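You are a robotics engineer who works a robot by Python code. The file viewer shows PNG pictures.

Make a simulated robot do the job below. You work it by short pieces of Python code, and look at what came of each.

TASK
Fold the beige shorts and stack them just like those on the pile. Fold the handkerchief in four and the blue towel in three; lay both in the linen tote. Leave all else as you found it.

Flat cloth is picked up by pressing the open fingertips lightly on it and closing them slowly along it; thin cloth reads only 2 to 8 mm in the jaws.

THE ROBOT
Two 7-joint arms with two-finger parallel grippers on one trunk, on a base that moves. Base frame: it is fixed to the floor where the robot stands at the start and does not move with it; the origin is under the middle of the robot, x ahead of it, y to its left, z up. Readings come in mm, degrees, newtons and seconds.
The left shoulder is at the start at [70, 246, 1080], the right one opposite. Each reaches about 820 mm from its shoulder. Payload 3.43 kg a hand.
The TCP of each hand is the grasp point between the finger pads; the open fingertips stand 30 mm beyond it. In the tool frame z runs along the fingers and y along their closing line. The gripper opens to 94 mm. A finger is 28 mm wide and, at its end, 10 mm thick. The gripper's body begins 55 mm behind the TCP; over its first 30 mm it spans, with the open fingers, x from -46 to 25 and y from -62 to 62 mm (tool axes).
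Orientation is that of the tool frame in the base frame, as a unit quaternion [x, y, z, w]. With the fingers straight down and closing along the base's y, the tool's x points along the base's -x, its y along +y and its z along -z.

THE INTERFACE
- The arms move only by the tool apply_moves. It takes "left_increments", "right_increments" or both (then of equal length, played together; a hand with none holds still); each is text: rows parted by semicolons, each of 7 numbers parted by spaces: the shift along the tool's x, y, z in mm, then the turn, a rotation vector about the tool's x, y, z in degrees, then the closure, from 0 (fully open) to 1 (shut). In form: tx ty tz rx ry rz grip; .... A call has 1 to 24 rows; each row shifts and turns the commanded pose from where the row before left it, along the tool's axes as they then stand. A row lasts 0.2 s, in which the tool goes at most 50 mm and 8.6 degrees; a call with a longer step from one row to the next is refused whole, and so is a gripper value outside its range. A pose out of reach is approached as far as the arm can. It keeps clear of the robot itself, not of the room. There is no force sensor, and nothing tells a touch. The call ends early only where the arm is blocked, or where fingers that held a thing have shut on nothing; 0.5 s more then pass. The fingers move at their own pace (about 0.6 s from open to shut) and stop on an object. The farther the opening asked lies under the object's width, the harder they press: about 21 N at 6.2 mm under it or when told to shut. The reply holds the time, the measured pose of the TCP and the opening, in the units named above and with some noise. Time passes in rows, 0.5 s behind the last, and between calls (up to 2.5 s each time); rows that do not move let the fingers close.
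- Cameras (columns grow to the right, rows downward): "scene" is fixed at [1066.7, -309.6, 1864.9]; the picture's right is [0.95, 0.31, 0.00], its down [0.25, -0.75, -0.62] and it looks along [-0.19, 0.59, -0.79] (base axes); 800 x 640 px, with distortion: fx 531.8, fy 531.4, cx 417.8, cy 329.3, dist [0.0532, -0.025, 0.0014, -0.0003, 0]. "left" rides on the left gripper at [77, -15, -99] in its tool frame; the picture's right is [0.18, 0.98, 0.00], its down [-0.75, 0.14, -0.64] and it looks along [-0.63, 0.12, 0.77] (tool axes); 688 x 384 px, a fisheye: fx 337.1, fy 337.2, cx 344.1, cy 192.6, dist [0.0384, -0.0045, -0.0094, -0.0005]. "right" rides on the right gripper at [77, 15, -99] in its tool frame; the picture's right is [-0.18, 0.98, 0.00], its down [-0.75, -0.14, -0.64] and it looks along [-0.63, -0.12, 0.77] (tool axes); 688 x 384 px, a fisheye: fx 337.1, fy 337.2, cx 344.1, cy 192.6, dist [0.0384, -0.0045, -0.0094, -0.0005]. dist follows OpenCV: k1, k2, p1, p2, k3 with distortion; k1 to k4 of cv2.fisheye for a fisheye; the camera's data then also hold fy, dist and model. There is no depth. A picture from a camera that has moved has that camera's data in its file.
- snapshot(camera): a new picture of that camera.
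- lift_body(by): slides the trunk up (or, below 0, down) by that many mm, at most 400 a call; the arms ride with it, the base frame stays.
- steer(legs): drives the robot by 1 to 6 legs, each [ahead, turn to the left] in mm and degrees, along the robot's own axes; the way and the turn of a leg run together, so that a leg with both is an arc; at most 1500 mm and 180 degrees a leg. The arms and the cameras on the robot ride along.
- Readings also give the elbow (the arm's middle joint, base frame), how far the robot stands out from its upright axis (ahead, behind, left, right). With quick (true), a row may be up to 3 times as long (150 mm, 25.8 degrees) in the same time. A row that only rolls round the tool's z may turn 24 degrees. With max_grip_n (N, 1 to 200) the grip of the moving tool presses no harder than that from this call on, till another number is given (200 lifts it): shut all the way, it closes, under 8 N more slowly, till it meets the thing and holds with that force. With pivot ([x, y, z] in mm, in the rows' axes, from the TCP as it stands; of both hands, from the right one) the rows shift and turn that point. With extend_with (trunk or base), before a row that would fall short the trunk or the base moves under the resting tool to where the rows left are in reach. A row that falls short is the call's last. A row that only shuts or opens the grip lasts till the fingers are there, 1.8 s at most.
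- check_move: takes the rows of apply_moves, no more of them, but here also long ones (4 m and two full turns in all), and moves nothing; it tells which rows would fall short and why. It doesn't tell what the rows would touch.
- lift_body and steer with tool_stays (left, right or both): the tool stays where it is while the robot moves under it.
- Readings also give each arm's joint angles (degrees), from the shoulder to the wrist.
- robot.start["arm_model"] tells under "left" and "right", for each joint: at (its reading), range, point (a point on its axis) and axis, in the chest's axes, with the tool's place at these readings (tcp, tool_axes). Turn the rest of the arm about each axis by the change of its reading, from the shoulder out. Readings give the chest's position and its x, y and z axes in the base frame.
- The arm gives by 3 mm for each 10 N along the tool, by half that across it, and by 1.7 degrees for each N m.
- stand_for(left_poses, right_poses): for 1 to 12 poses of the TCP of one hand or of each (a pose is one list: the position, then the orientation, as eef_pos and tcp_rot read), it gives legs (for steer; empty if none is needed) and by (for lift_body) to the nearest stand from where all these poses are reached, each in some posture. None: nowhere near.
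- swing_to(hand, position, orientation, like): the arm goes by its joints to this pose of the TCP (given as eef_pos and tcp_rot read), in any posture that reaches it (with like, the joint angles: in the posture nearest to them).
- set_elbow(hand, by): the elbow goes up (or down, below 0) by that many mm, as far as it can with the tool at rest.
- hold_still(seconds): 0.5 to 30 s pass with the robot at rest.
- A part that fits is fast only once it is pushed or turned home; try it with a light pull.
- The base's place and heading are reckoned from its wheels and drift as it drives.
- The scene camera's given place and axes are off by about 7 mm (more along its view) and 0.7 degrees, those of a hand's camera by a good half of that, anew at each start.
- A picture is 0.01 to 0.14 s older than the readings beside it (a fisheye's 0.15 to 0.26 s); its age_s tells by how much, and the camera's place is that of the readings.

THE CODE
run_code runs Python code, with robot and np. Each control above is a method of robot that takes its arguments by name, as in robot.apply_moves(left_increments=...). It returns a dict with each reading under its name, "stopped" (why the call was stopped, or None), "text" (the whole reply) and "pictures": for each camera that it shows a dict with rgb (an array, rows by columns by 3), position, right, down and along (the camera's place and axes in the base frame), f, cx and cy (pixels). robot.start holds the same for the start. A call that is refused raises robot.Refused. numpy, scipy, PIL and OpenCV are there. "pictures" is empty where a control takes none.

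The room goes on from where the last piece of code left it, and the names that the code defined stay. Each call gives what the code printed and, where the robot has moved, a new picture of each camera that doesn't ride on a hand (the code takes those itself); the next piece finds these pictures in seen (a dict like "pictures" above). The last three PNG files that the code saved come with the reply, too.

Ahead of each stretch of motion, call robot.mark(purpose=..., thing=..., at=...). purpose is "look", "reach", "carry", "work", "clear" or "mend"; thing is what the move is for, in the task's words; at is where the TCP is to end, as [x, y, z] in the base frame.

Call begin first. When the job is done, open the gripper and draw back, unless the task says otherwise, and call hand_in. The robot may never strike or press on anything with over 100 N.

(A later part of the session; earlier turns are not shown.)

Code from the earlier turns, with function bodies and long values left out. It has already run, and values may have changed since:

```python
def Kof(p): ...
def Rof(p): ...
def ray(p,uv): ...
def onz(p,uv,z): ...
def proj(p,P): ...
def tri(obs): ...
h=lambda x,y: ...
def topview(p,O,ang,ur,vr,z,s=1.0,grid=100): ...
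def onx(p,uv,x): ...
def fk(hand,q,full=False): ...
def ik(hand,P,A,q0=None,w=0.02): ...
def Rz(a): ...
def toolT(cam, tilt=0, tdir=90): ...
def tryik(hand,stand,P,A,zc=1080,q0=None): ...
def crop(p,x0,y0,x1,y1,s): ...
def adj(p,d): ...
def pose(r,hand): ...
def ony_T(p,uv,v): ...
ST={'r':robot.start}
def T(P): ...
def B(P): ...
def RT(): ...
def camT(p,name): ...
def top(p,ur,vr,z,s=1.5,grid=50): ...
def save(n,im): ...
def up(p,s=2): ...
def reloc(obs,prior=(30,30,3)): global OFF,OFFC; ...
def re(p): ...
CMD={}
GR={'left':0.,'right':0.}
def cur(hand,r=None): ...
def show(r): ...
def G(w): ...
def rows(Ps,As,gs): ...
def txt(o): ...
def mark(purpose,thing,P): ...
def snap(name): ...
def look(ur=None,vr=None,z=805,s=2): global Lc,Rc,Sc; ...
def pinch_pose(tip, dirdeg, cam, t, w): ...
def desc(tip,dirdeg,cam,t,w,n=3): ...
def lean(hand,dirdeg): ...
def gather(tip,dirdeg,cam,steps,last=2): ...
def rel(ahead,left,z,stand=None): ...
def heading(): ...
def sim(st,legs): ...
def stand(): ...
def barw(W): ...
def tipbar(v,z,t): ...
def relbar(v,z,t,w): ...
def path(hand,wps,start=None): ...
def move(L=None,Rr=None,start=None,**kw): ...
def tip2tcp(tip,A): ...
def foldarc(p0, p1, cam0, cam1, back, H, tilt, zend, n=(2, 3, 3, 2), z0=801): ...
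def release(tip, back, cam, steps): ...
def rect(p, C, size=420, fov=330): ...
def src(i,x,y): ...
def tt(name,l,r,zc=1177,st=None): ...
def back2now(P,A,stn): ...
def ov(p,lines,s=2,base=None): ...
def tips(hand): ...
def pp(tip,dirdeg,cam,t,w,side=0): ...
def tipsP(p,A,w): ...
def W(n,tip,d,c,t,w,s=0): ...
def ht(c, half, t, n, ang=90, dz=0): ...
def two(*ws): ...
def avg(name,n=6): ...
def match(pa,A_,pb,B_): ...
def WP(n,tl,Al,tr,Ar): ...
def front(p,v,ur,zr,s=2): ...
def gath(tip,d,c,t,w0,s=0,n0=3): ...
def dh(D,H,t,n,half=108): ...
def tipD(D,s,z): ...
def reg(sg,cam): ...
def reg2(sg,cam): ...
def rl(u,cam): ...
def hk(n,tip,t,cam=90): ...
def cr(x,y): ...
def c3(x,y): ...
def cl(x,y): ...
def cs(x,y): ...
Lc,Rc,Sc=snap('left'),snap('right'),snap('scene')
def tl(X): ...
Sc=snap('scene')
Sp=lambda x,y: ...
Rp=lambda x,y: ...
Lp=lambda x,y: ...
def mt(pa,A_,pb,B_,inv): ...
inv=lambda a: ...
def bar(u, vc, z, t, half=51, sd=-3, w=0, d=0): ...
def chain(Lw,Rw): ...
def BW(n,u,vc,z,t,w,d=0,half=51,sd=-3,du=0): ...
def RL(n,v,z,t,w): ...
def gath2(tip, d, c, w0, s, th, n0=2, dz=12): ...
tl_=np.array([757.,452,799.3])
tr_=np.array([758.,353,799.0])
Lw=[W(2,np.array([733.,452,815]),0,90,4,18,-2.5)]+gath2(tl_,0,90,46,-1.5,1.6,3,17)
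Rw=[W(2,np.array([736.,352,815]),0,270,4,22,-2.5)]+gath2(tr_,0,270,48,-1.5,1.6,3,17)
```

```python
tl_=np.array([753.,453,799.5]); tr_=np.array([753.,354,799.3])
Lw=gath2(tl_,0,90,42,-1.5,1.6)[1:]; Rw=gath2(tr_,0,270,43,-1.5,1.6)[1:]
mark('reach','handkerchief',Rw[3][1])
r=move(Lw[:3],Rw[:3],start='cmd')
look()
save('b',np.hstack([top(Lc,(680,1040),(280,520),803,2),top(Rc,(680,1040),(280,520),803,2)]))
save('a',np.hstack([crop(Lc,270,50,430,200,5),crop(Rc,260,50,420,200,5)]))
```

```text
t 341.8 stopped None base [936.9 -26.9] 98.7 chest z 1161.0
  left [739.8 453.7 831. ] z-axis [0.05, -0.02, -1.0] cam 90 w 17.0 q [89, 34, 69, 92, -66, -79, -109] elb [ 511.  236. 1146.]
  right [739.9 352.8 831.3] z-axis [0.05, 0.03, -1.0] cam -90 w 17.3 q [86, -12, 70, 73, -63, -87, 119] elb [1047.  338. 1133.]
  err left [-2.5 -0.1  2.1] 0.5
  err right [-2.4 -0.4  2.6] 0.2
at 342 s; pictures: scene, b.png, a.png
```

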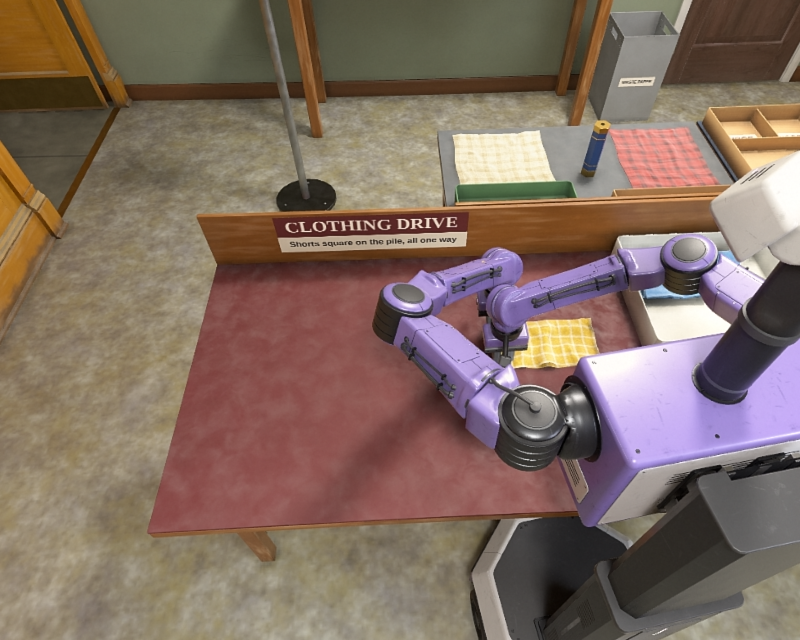

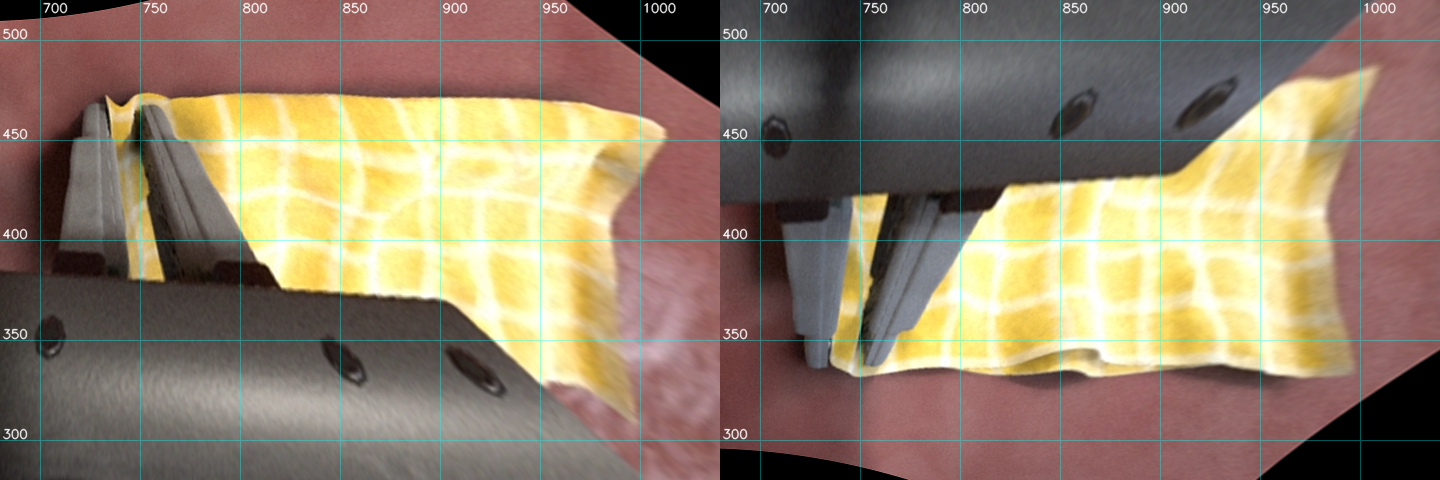

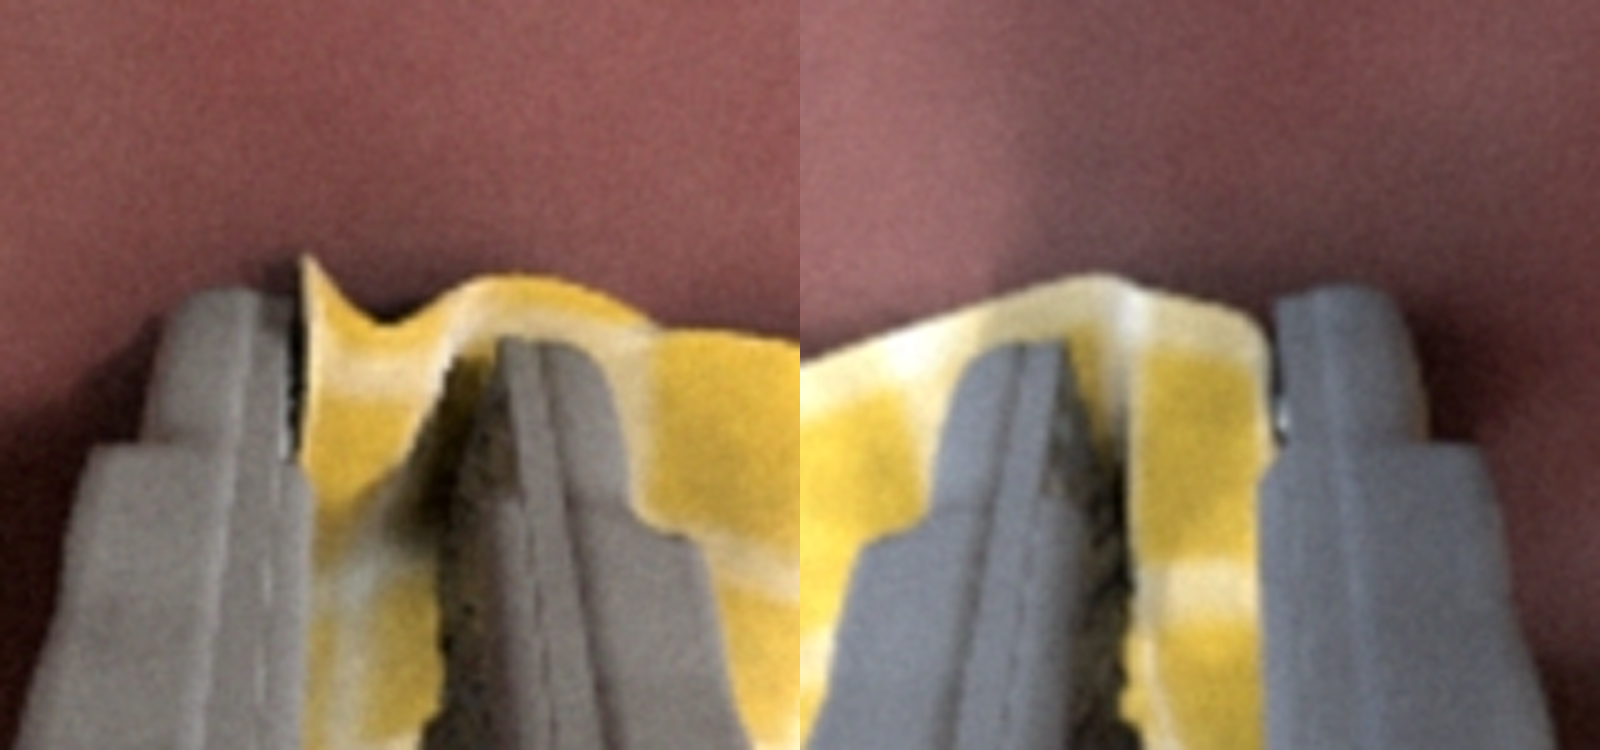

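```python
r=move(Lw[3:],Rw[3:],start='cmd')
def BW2(n,u,z,t,d=0,vl=453,vr=354,sd=-1.5,w=0,du=0,wcmd=None):
    return (n,*pp(np.array([u+du,vl,z]),d,90,t,w,sd),wcmd),(n,*pp(np.array([u-du,vr,z]),d,270,t,w,sd),wcmd)
if r['stopped'] is None:
    Lw,Rw=two(BW2(2,755,820,6),BW2(3,772,852,6))
    mark('work','handkerchief',Rw[-1][1])
    r=move(Lw,Rw,start='cmd')
look()
save('b',np.hstack([crop(Lc,250,30,450,220,4),crop(Rc,240,30,440,220,4)]))
```

```text
t 343.9 stopped None base [936.9 -26.9] 98.7 chest z 1161.0
  left [747.5 453.4 831.2] z-axis [0.08, -0.03, -1.0] cam 90 w 2.6 q [89, 33, 69, 91, -65, -78, -110] elb [ 513.  238. 1144.]
  right [746.1 353.  831.3] z-axis [0.07, 0.02, -1.0] cam -90 w 8.9 q [87, -12, 69, 73, -62, -88, 120] elb [1047.  338. 1136.]
  err left [-0.1 -0.4  2. ] 0.2
  err right [-1.5 -0.2  2.3] 0.4
t 345.6 stopped None base [936.9 -26.9] 98.7 chest z 1159.2
  left [767.7 454.5 881.8] z-axis [0.1, -0.03, -0.99] cam 90 w 2.4 q [94, 33, 72, 94, -59, -83, -106] elb [ 515.  239. 1166.]
  right [768.1 353.5 881.5] z-axis [0.11, 0.02, -0.99] cam -90 w 8.4 q [94, -7, 72, 82, -56, -94, 124] elb [1069.  349. 1170.]
  err left [-1.2  0.7 -0. ] 0.2
  err right [-0.7  0.3 -0.3] 0.3
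at 346 s; pictures: scene, a.png, b.png
```

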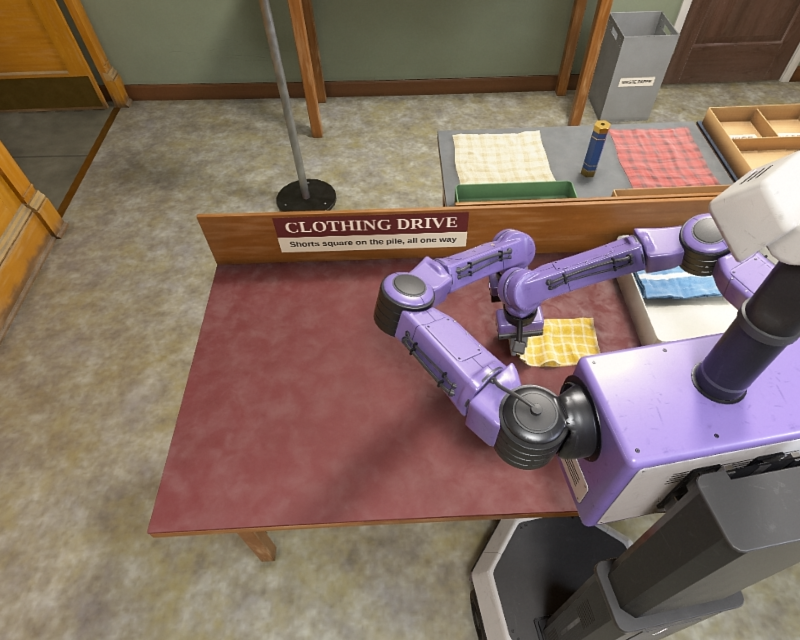

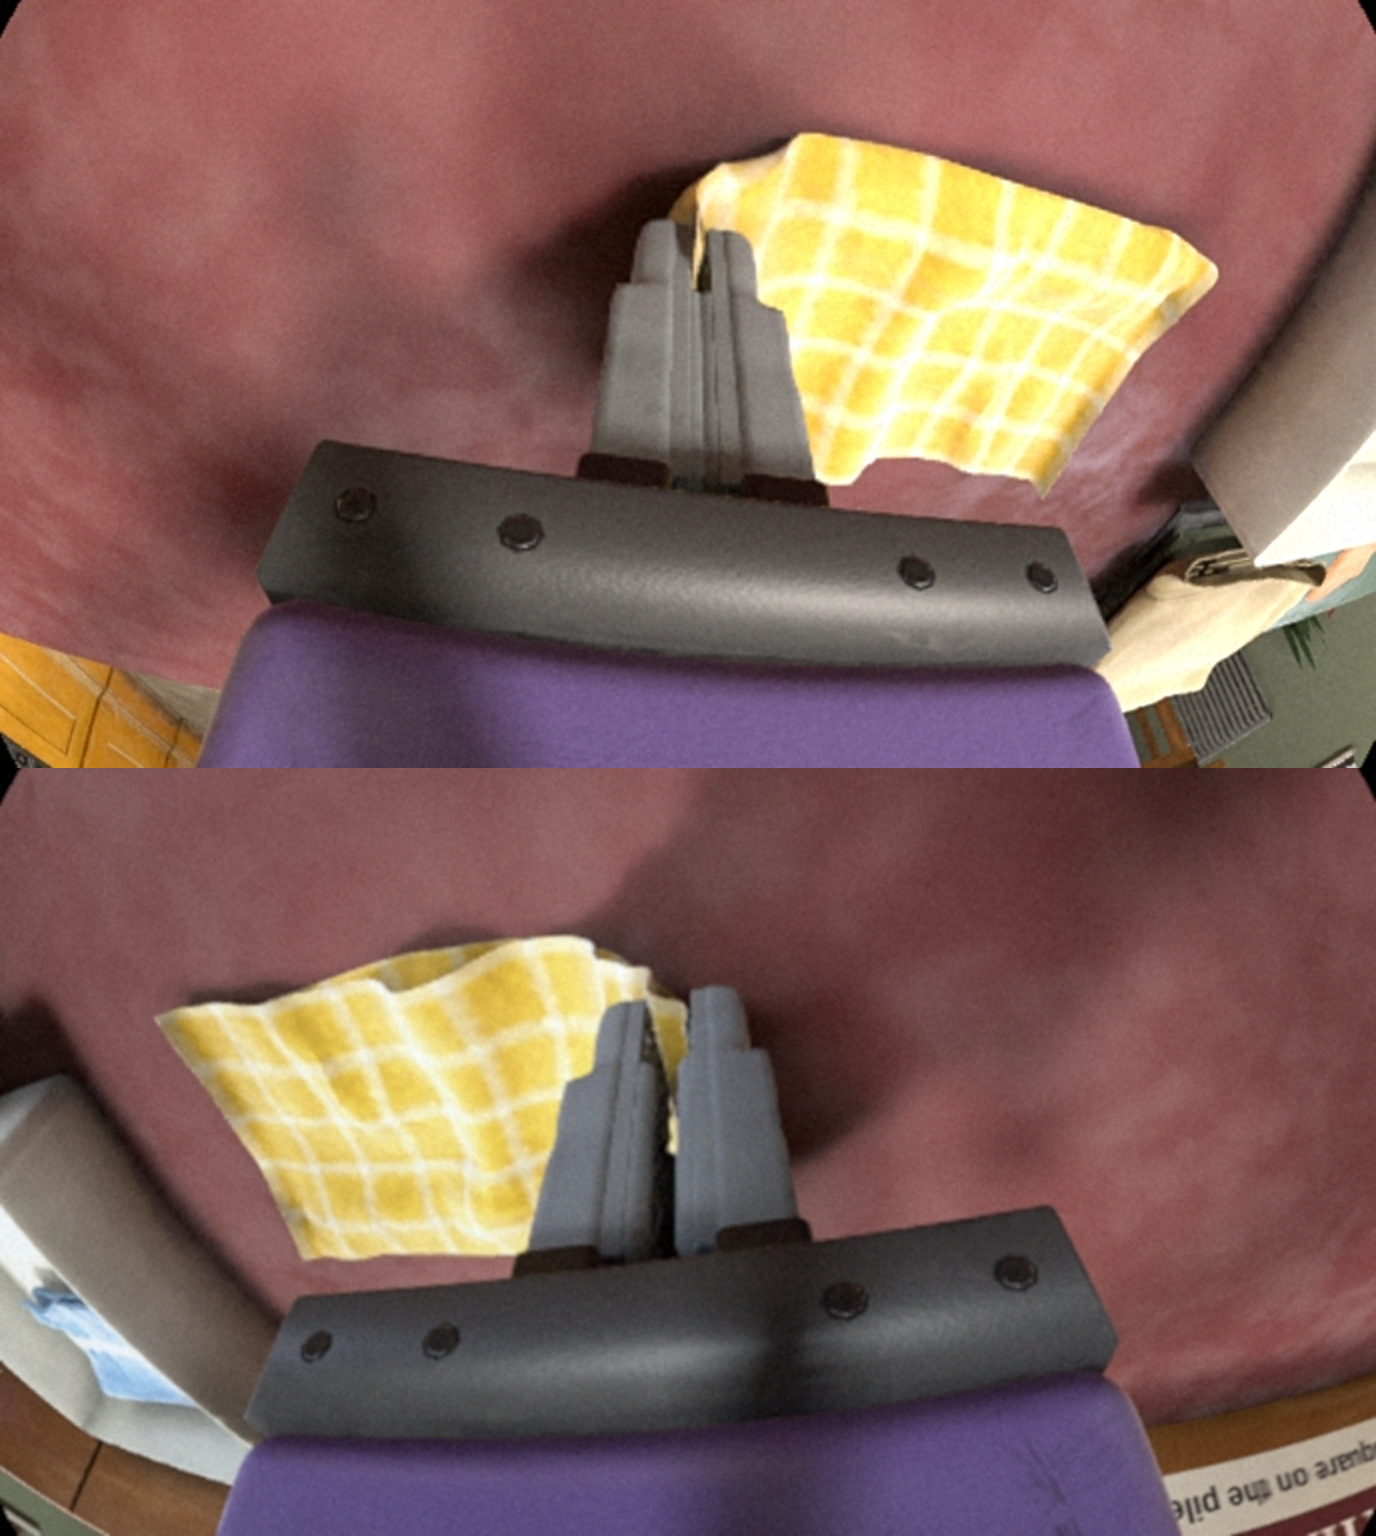

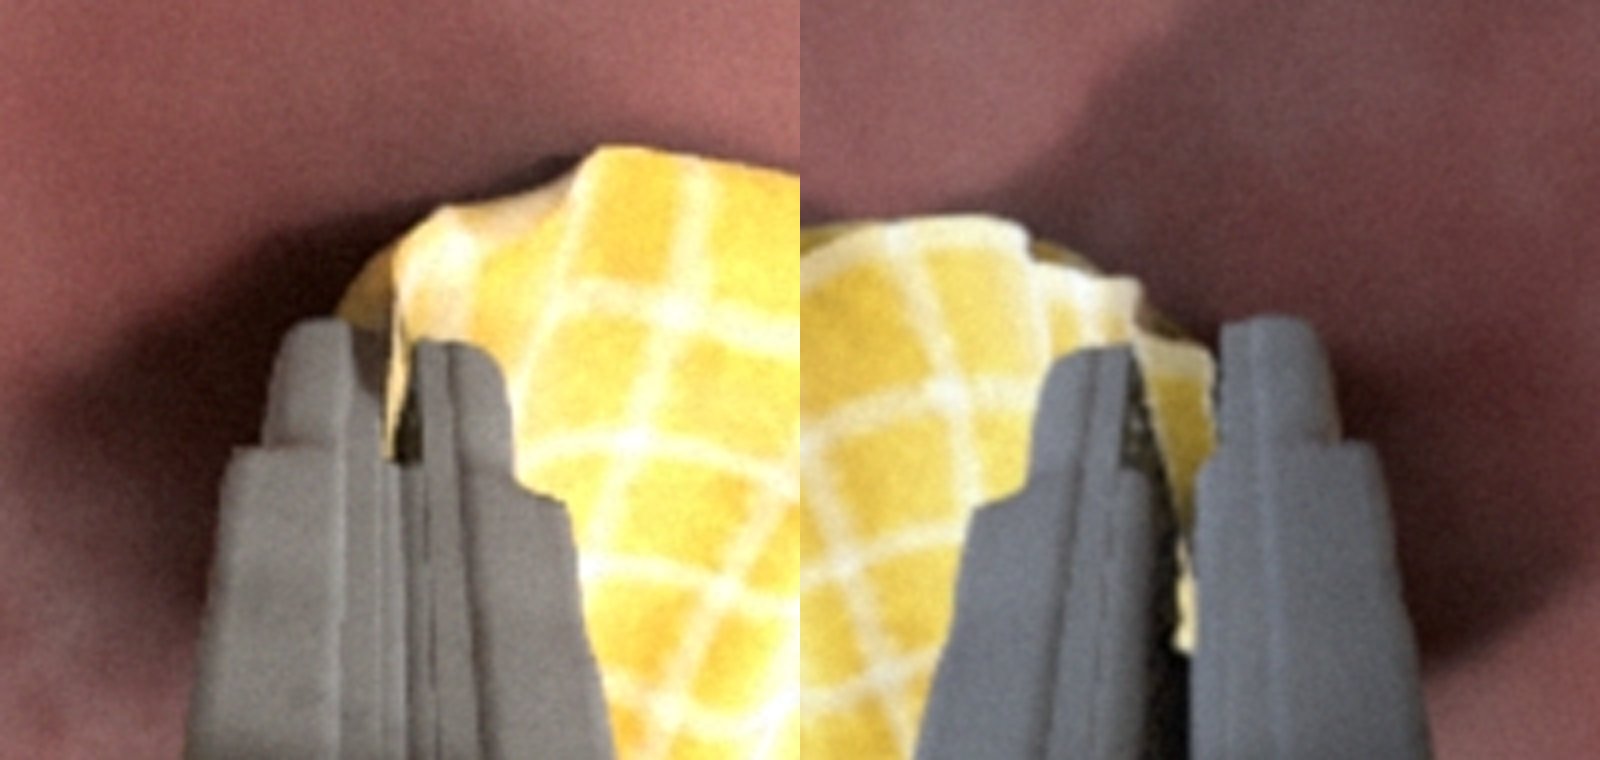

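```python
look()
print(tri([(Lc,(1043/2,497/2)),(Rc,(155/2,(1015-768)/2))]),tri([(Lc,(1217/2,272/2)),(Rc,(305/2,(1258-768)/2))]),tri([(Lc,(1130/2,365/2)),(Rc,(262/2,(1170-768)/2))]))
Sc2={**Sc,'position':np.array(Sc['position'])+[7,-2,0]}
save('b',np.hstack([top(Lc,(720,1040),(280,520),805,2),top(Rc,(720,1040),(280,520),805,2),top(Sc2,(720,1040),(280,520),805,2)]))
save('a',np.vstack([crop(Rc,40,60,400,270,4),crop(Lc,288,50,648,260,4)]))
```

```text
(array([976.5, 328.5, 814.3]), [0.6, 0.6]) (array([985.5, 466.6, 815.4]), [0.9, 0.9]) (array([975.7, 412.1, 811. ]), [0.3, 0.3])
at 346 s; pictures: b.png, a.png
```

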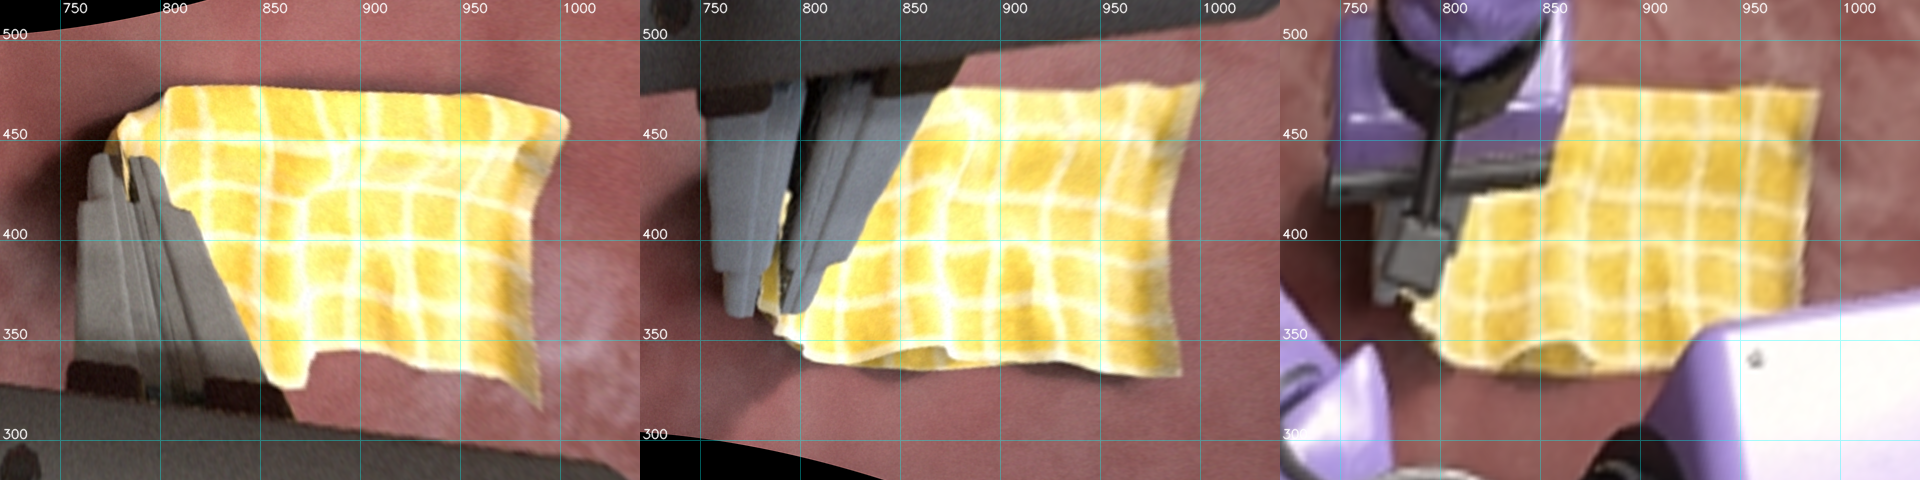

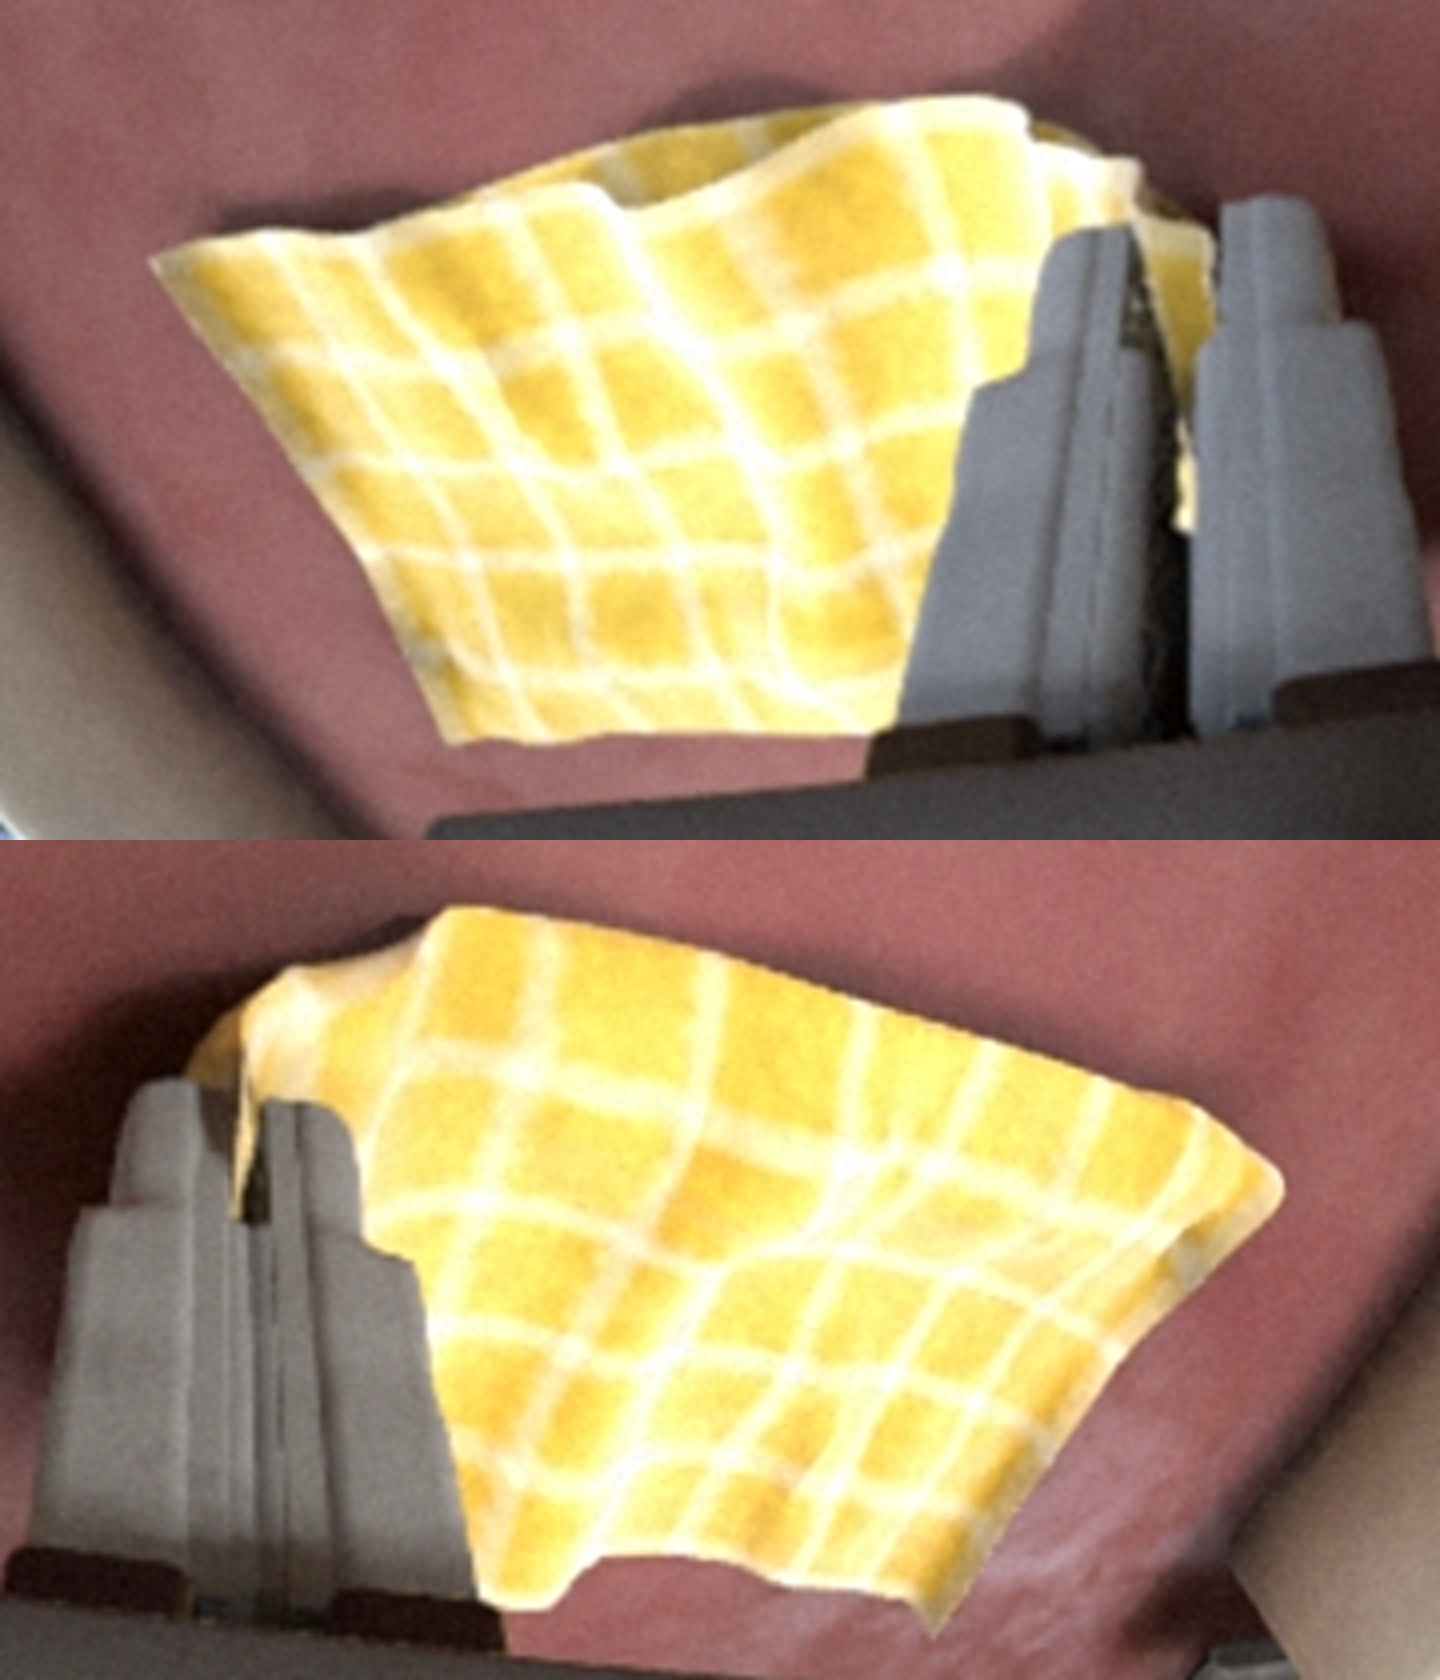

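```python
Lw,Rw=two(BW2(3,815,888,2),BW2(3,864,900,4,180),BW2(3,910,886,11,180,vr=353),BW2(3,940,852,17,180,vr=352,du=1),BW2(2,951,827,20,180,vr=352,du=1),BW2(2,955,815,20,180,vr=352,du=1.5))
mark('work','handkerchief',Rw[-1][1])
r=move(Lw,Rw,start='cmd')
look()
save('b',np.hstack([top(Lc,(780,1060),(280,520),805,2.5),top(Rc,(780,1060),(280,520),805,2.5)]))
```

```text
t 349.3 stopped None base [936.9 -26.9] 98.7 chest z 1161.0
  left [966.5 454.4 843.1] z-axis [-0.34, -0.03, -0.94] cam 91 w 2.4 q [89, -21, 61, 51, -48, -103, -85] elb [ 773.  280. 1142.]
  right [963.9 351.2 842.5] z-axis [-0.34, 0.03, -0.94] cam -91 w 8.4 q [84, 50, 70, 127, -94, -62, 106] elb [1345.  310. 1128.]
  err left [-0.2  0.6 -0.1] 0.2
  err right [ 0.1  0.  -0.7] 0.3
at 349 s; pictures: scene, a.png, b.png
```

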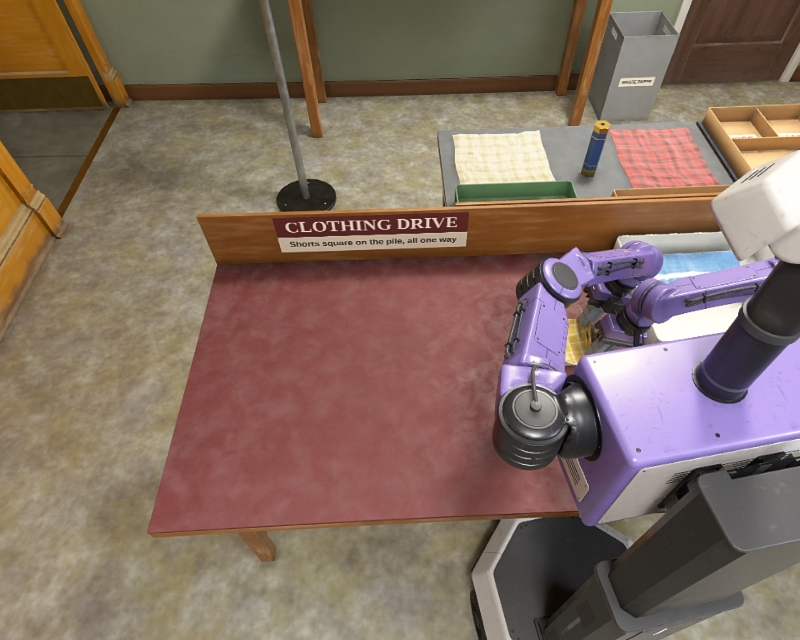

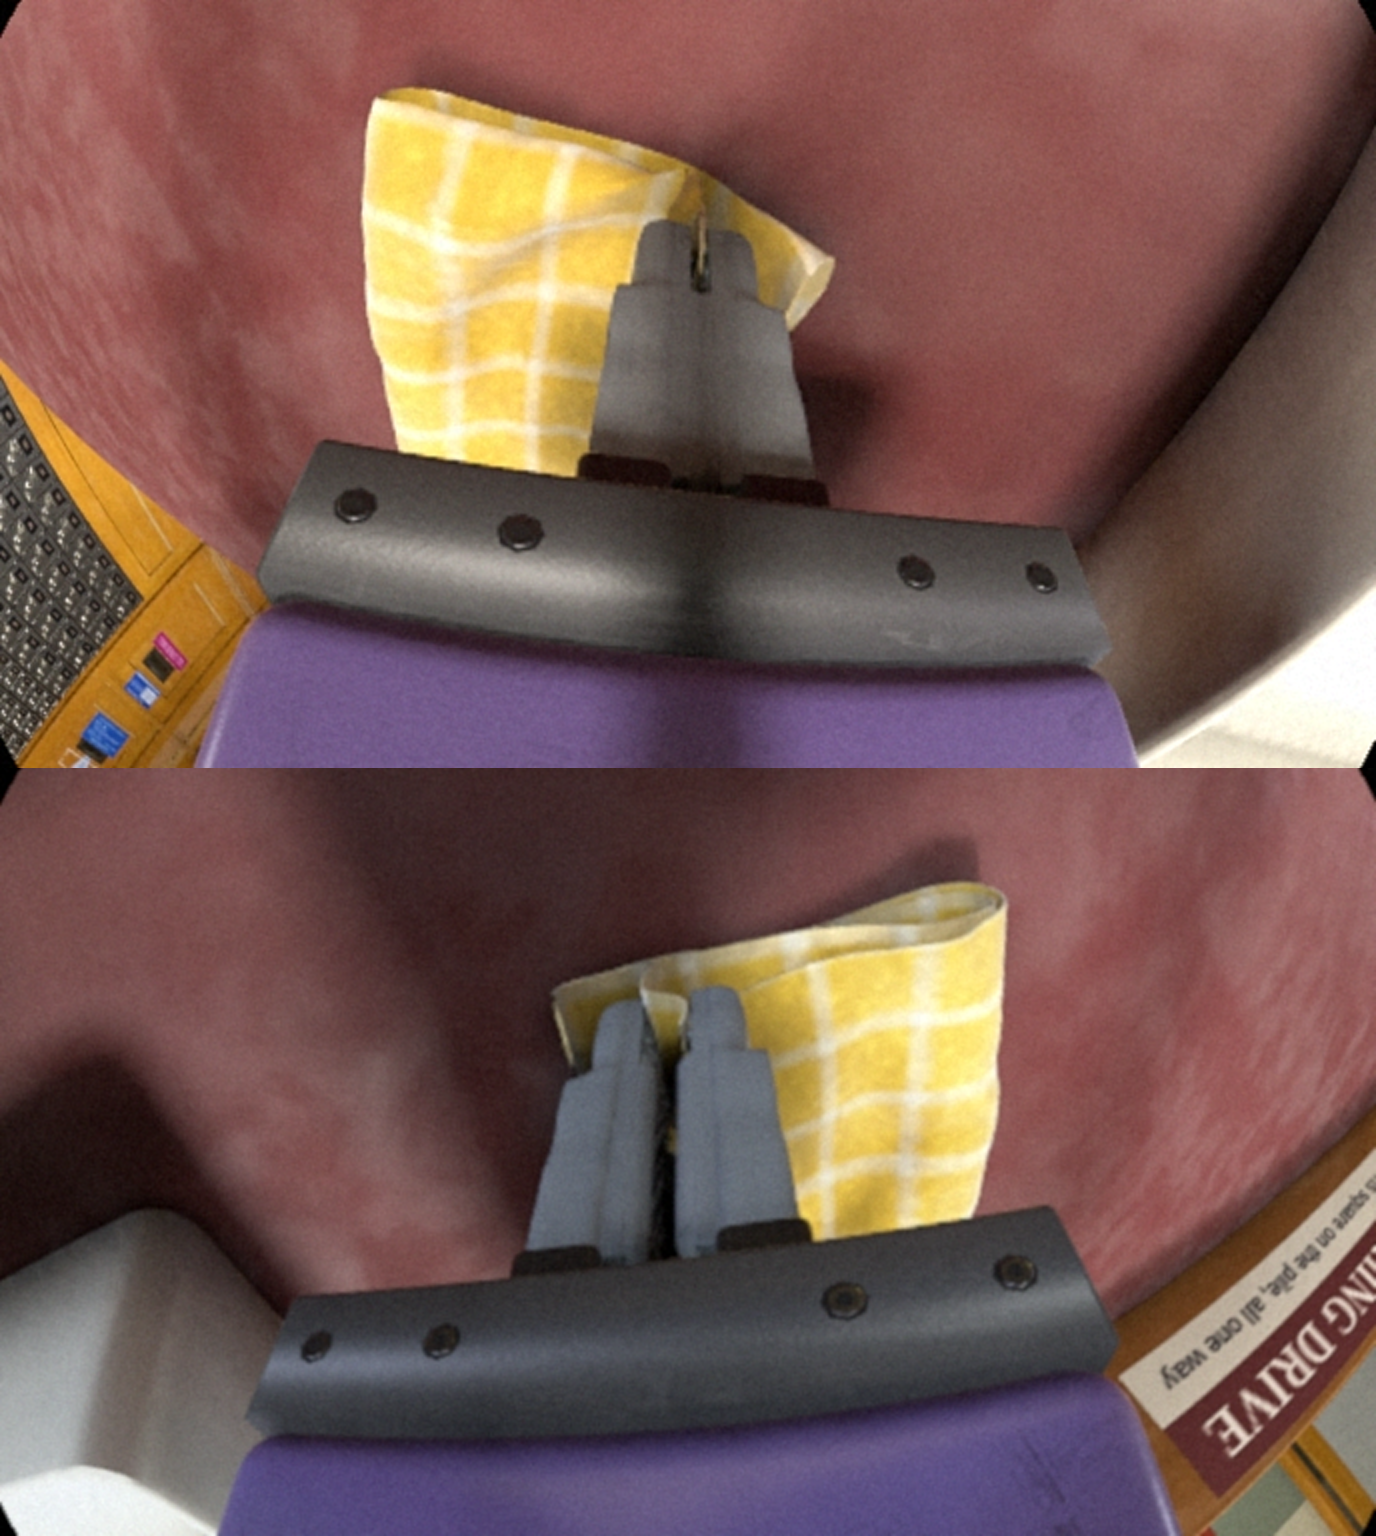

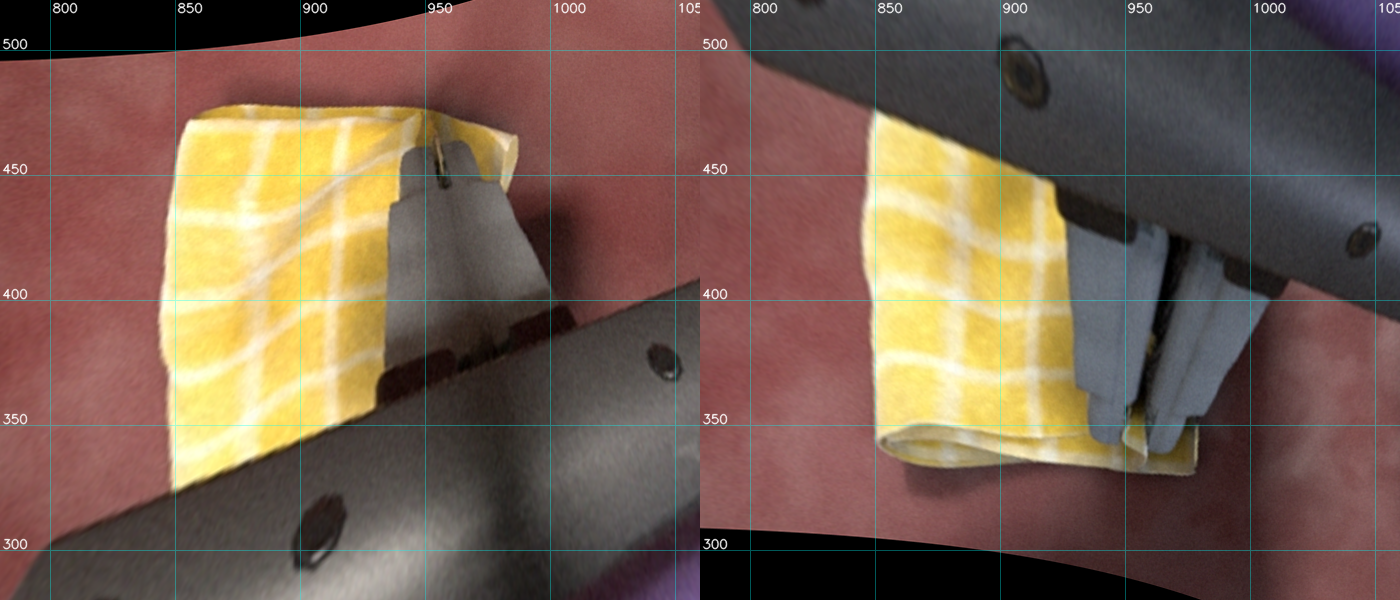

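```python
Lw,Rw=two(BW2(2,953,820,16,180,vr=352,du=2,w=20,wcmd=20),BW2(3,950,826,6,180,vr=353,du=2,w=50,wcmd=50))
mark('reach','handkerchief',Rw[-1][1])
r=move(Lw,Rw,start='cmd')
look()
save('b',np.hstack([top(Lc,(780,1060),(280,520),805,2.5),top(Rc,(780,1060),(280,520),805,2.5)]))
save('a',np.vstack([crop(Lc,170,30,490,240,4),crop(Rc,200,30,520,240,4)]))
```

```text
t 350.9 stopped None base [936.9 -26.9] 98.7 chest z 1160.9
  left [979.9 454.2 852.9] z-axis [-0.11, -0.03, -0.99] cam 90 w 50.4 q [91, -12, 66, 62, -52, -90, -89] elb [ 731.  291. 1153.]
  right [976.4 352.7 853.1] z-axis [-0.11, 0.03, -0.99] cam -90 w 49.7 q [90, 43, 68, 125, -82, -78, 115] elb [1313.  331. 1151.]
  err left [-0.1  0.4 -0.3] 0.3
  err right [ 0.4  0.5 -0.1] 0.1
at 351 s; pictures: scene, b.png, a.png
```

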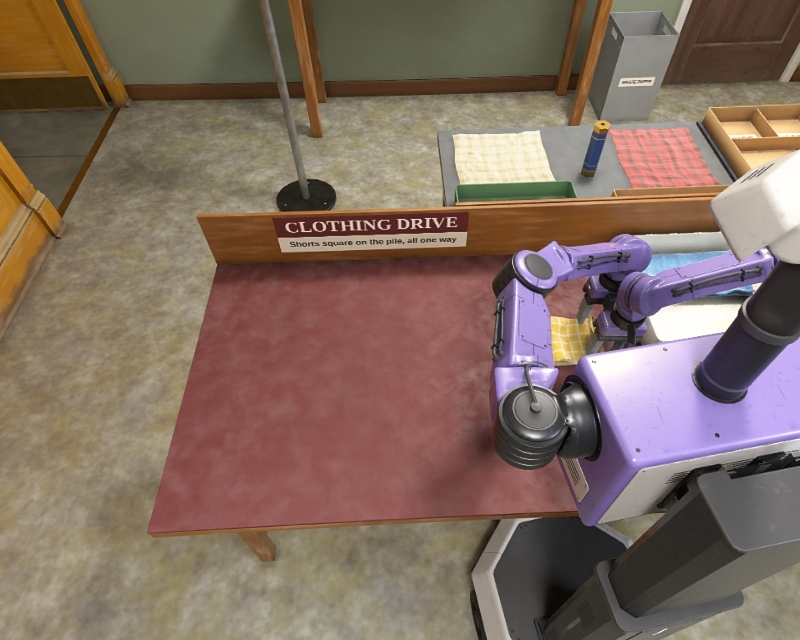

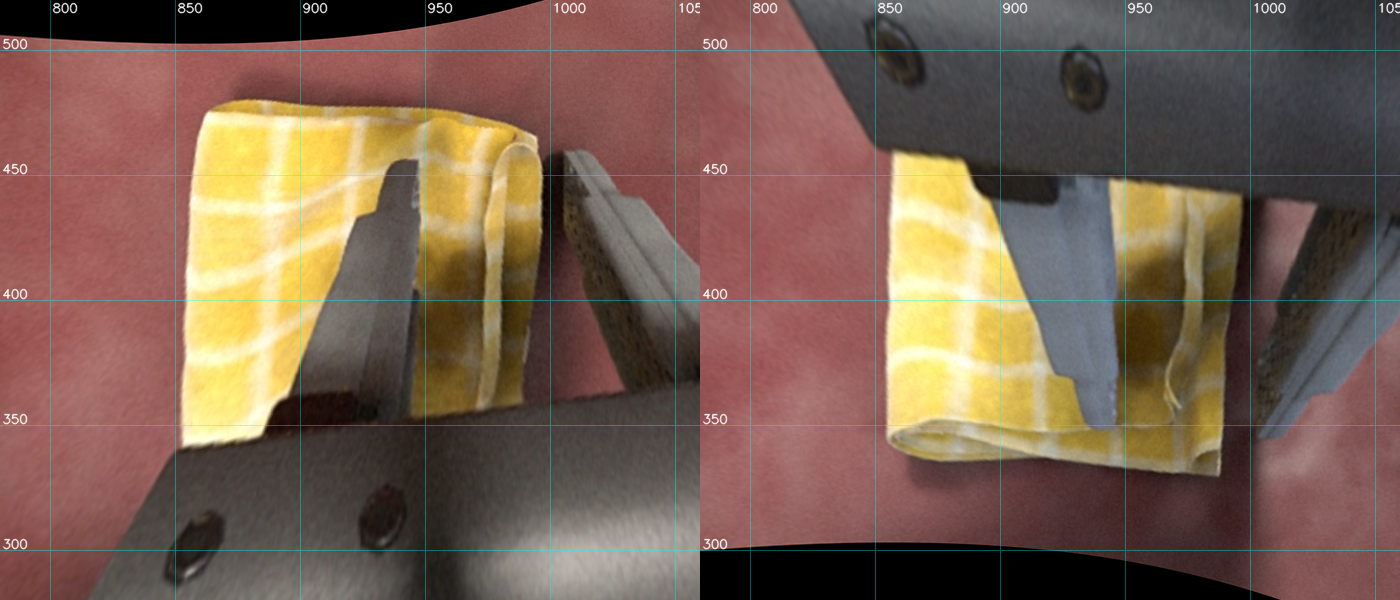

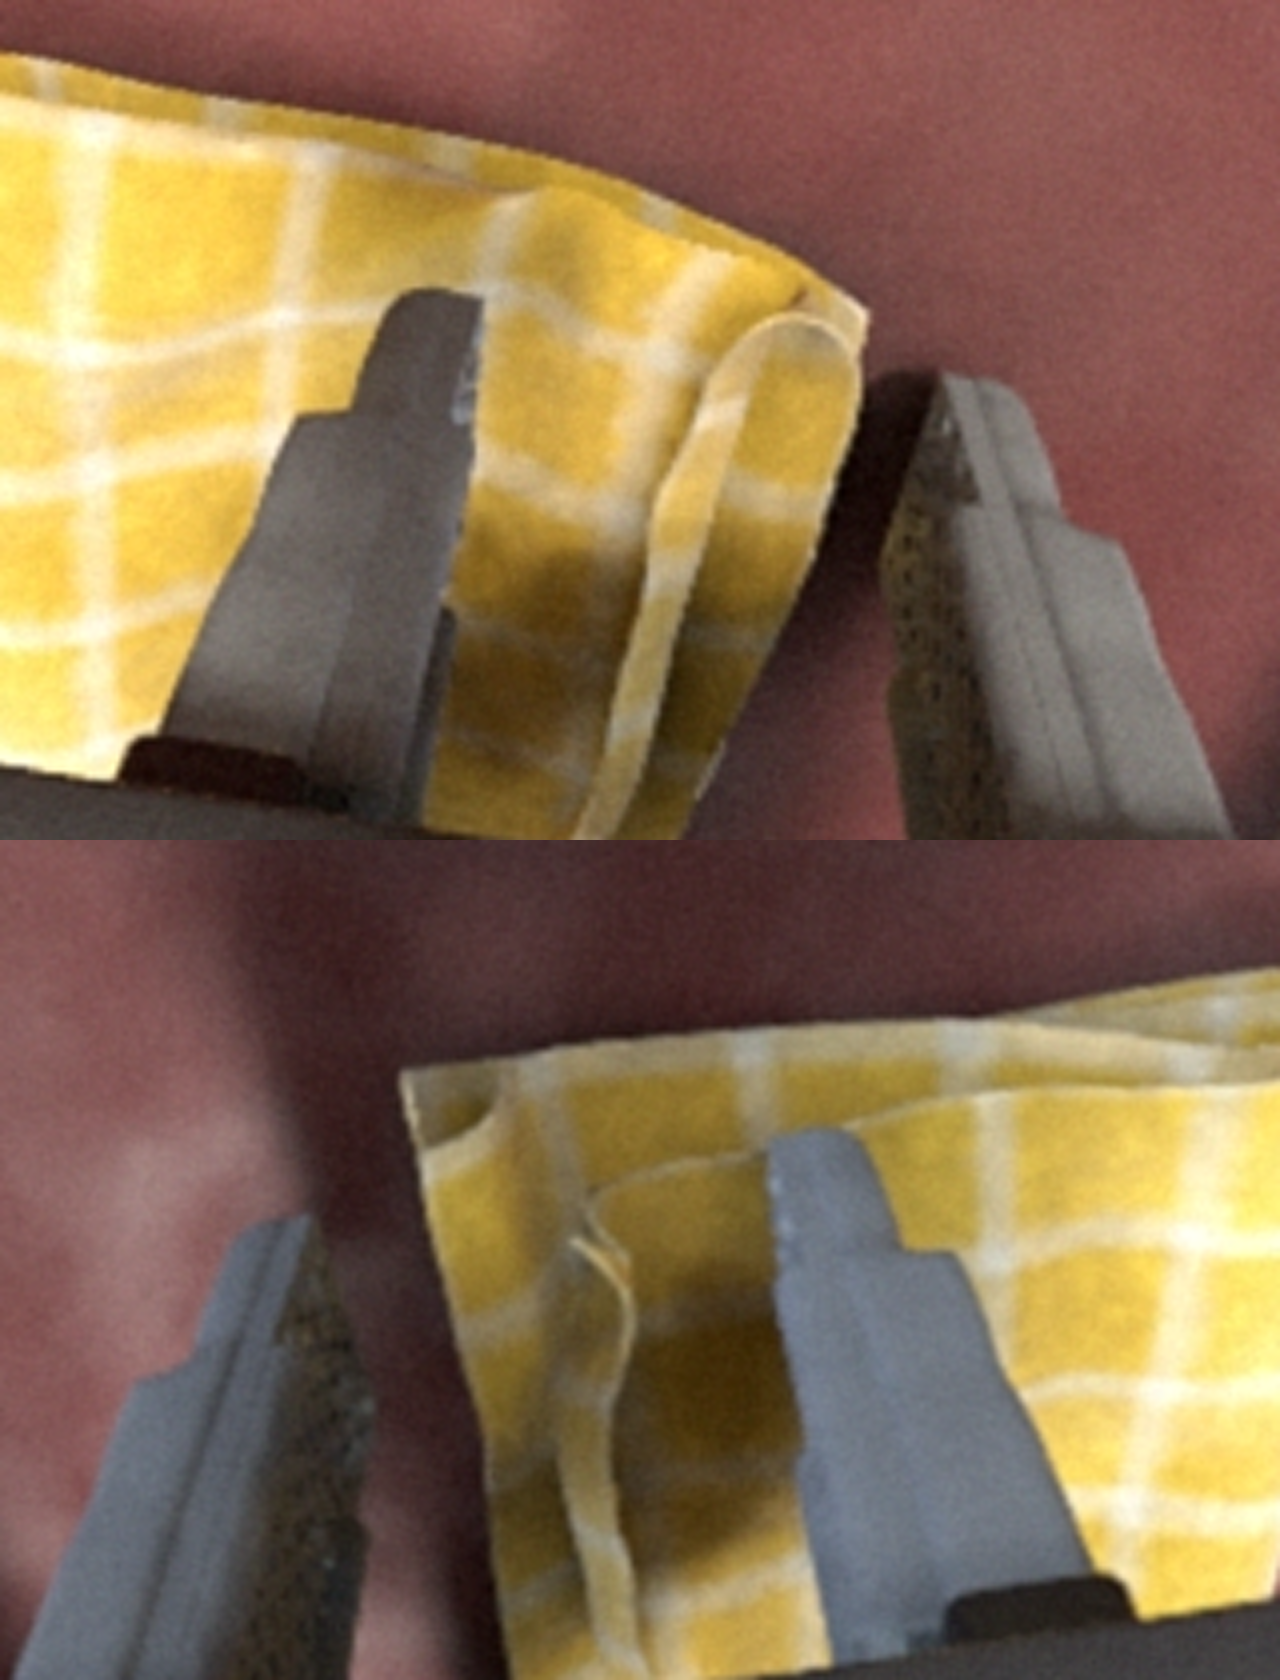

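```python
tl_=np.array([955.,452,800.6]); tr_=np.array([948.,356,800.6])
Lw=gath2(tl_,180,90,50,-2.3,2.5,dz=14); Rw=gath2(tr_,180,270,50,-2.3,2.5,dz=14)
Lw[2]=(4,)+Lw[2][1:]; Rw[2]=(4,)+Rw[2][1:]
mark('reach','handkerchief',Rw[4][1])
r=move(Lw[:4],Rw[:4],start='cmd')
look()
save('b',np.hstack([top(Lc,(780,1060),(280,520),805,2.5),top(Rc,(780,1060),(280,520),805,2.5)]))
save('a',np.hstack([crop(Lc,270,50,430,200,5),crop(Rc,260,50,420,200,5)]))
```

```text
t 354.1 stopped None base [936.9 -26.9] 98.7 chest z 1160.1
  left [967.3 453.  831.8] z-axis [-0.09, -0.04, -1.0] cam 90 w 16.3 q [88, -10, 66, 63, -55, -88, -91] elb [ 719.  292. 1140.]
  right [960.5 354.4 832. ] z-axis [-0.09, 0.04, -1.0] cam -90 w 16.6 q [87, 38, 68, 121, -86, -78, 118] elb [1291.  342. 1137.]
  err left [ 0.7 -0.2  2.1] 0.3
  err right [ 0.8 -0.4  2.3] 0.3
at 354 s; pictures: scene, b.png, a.png
```

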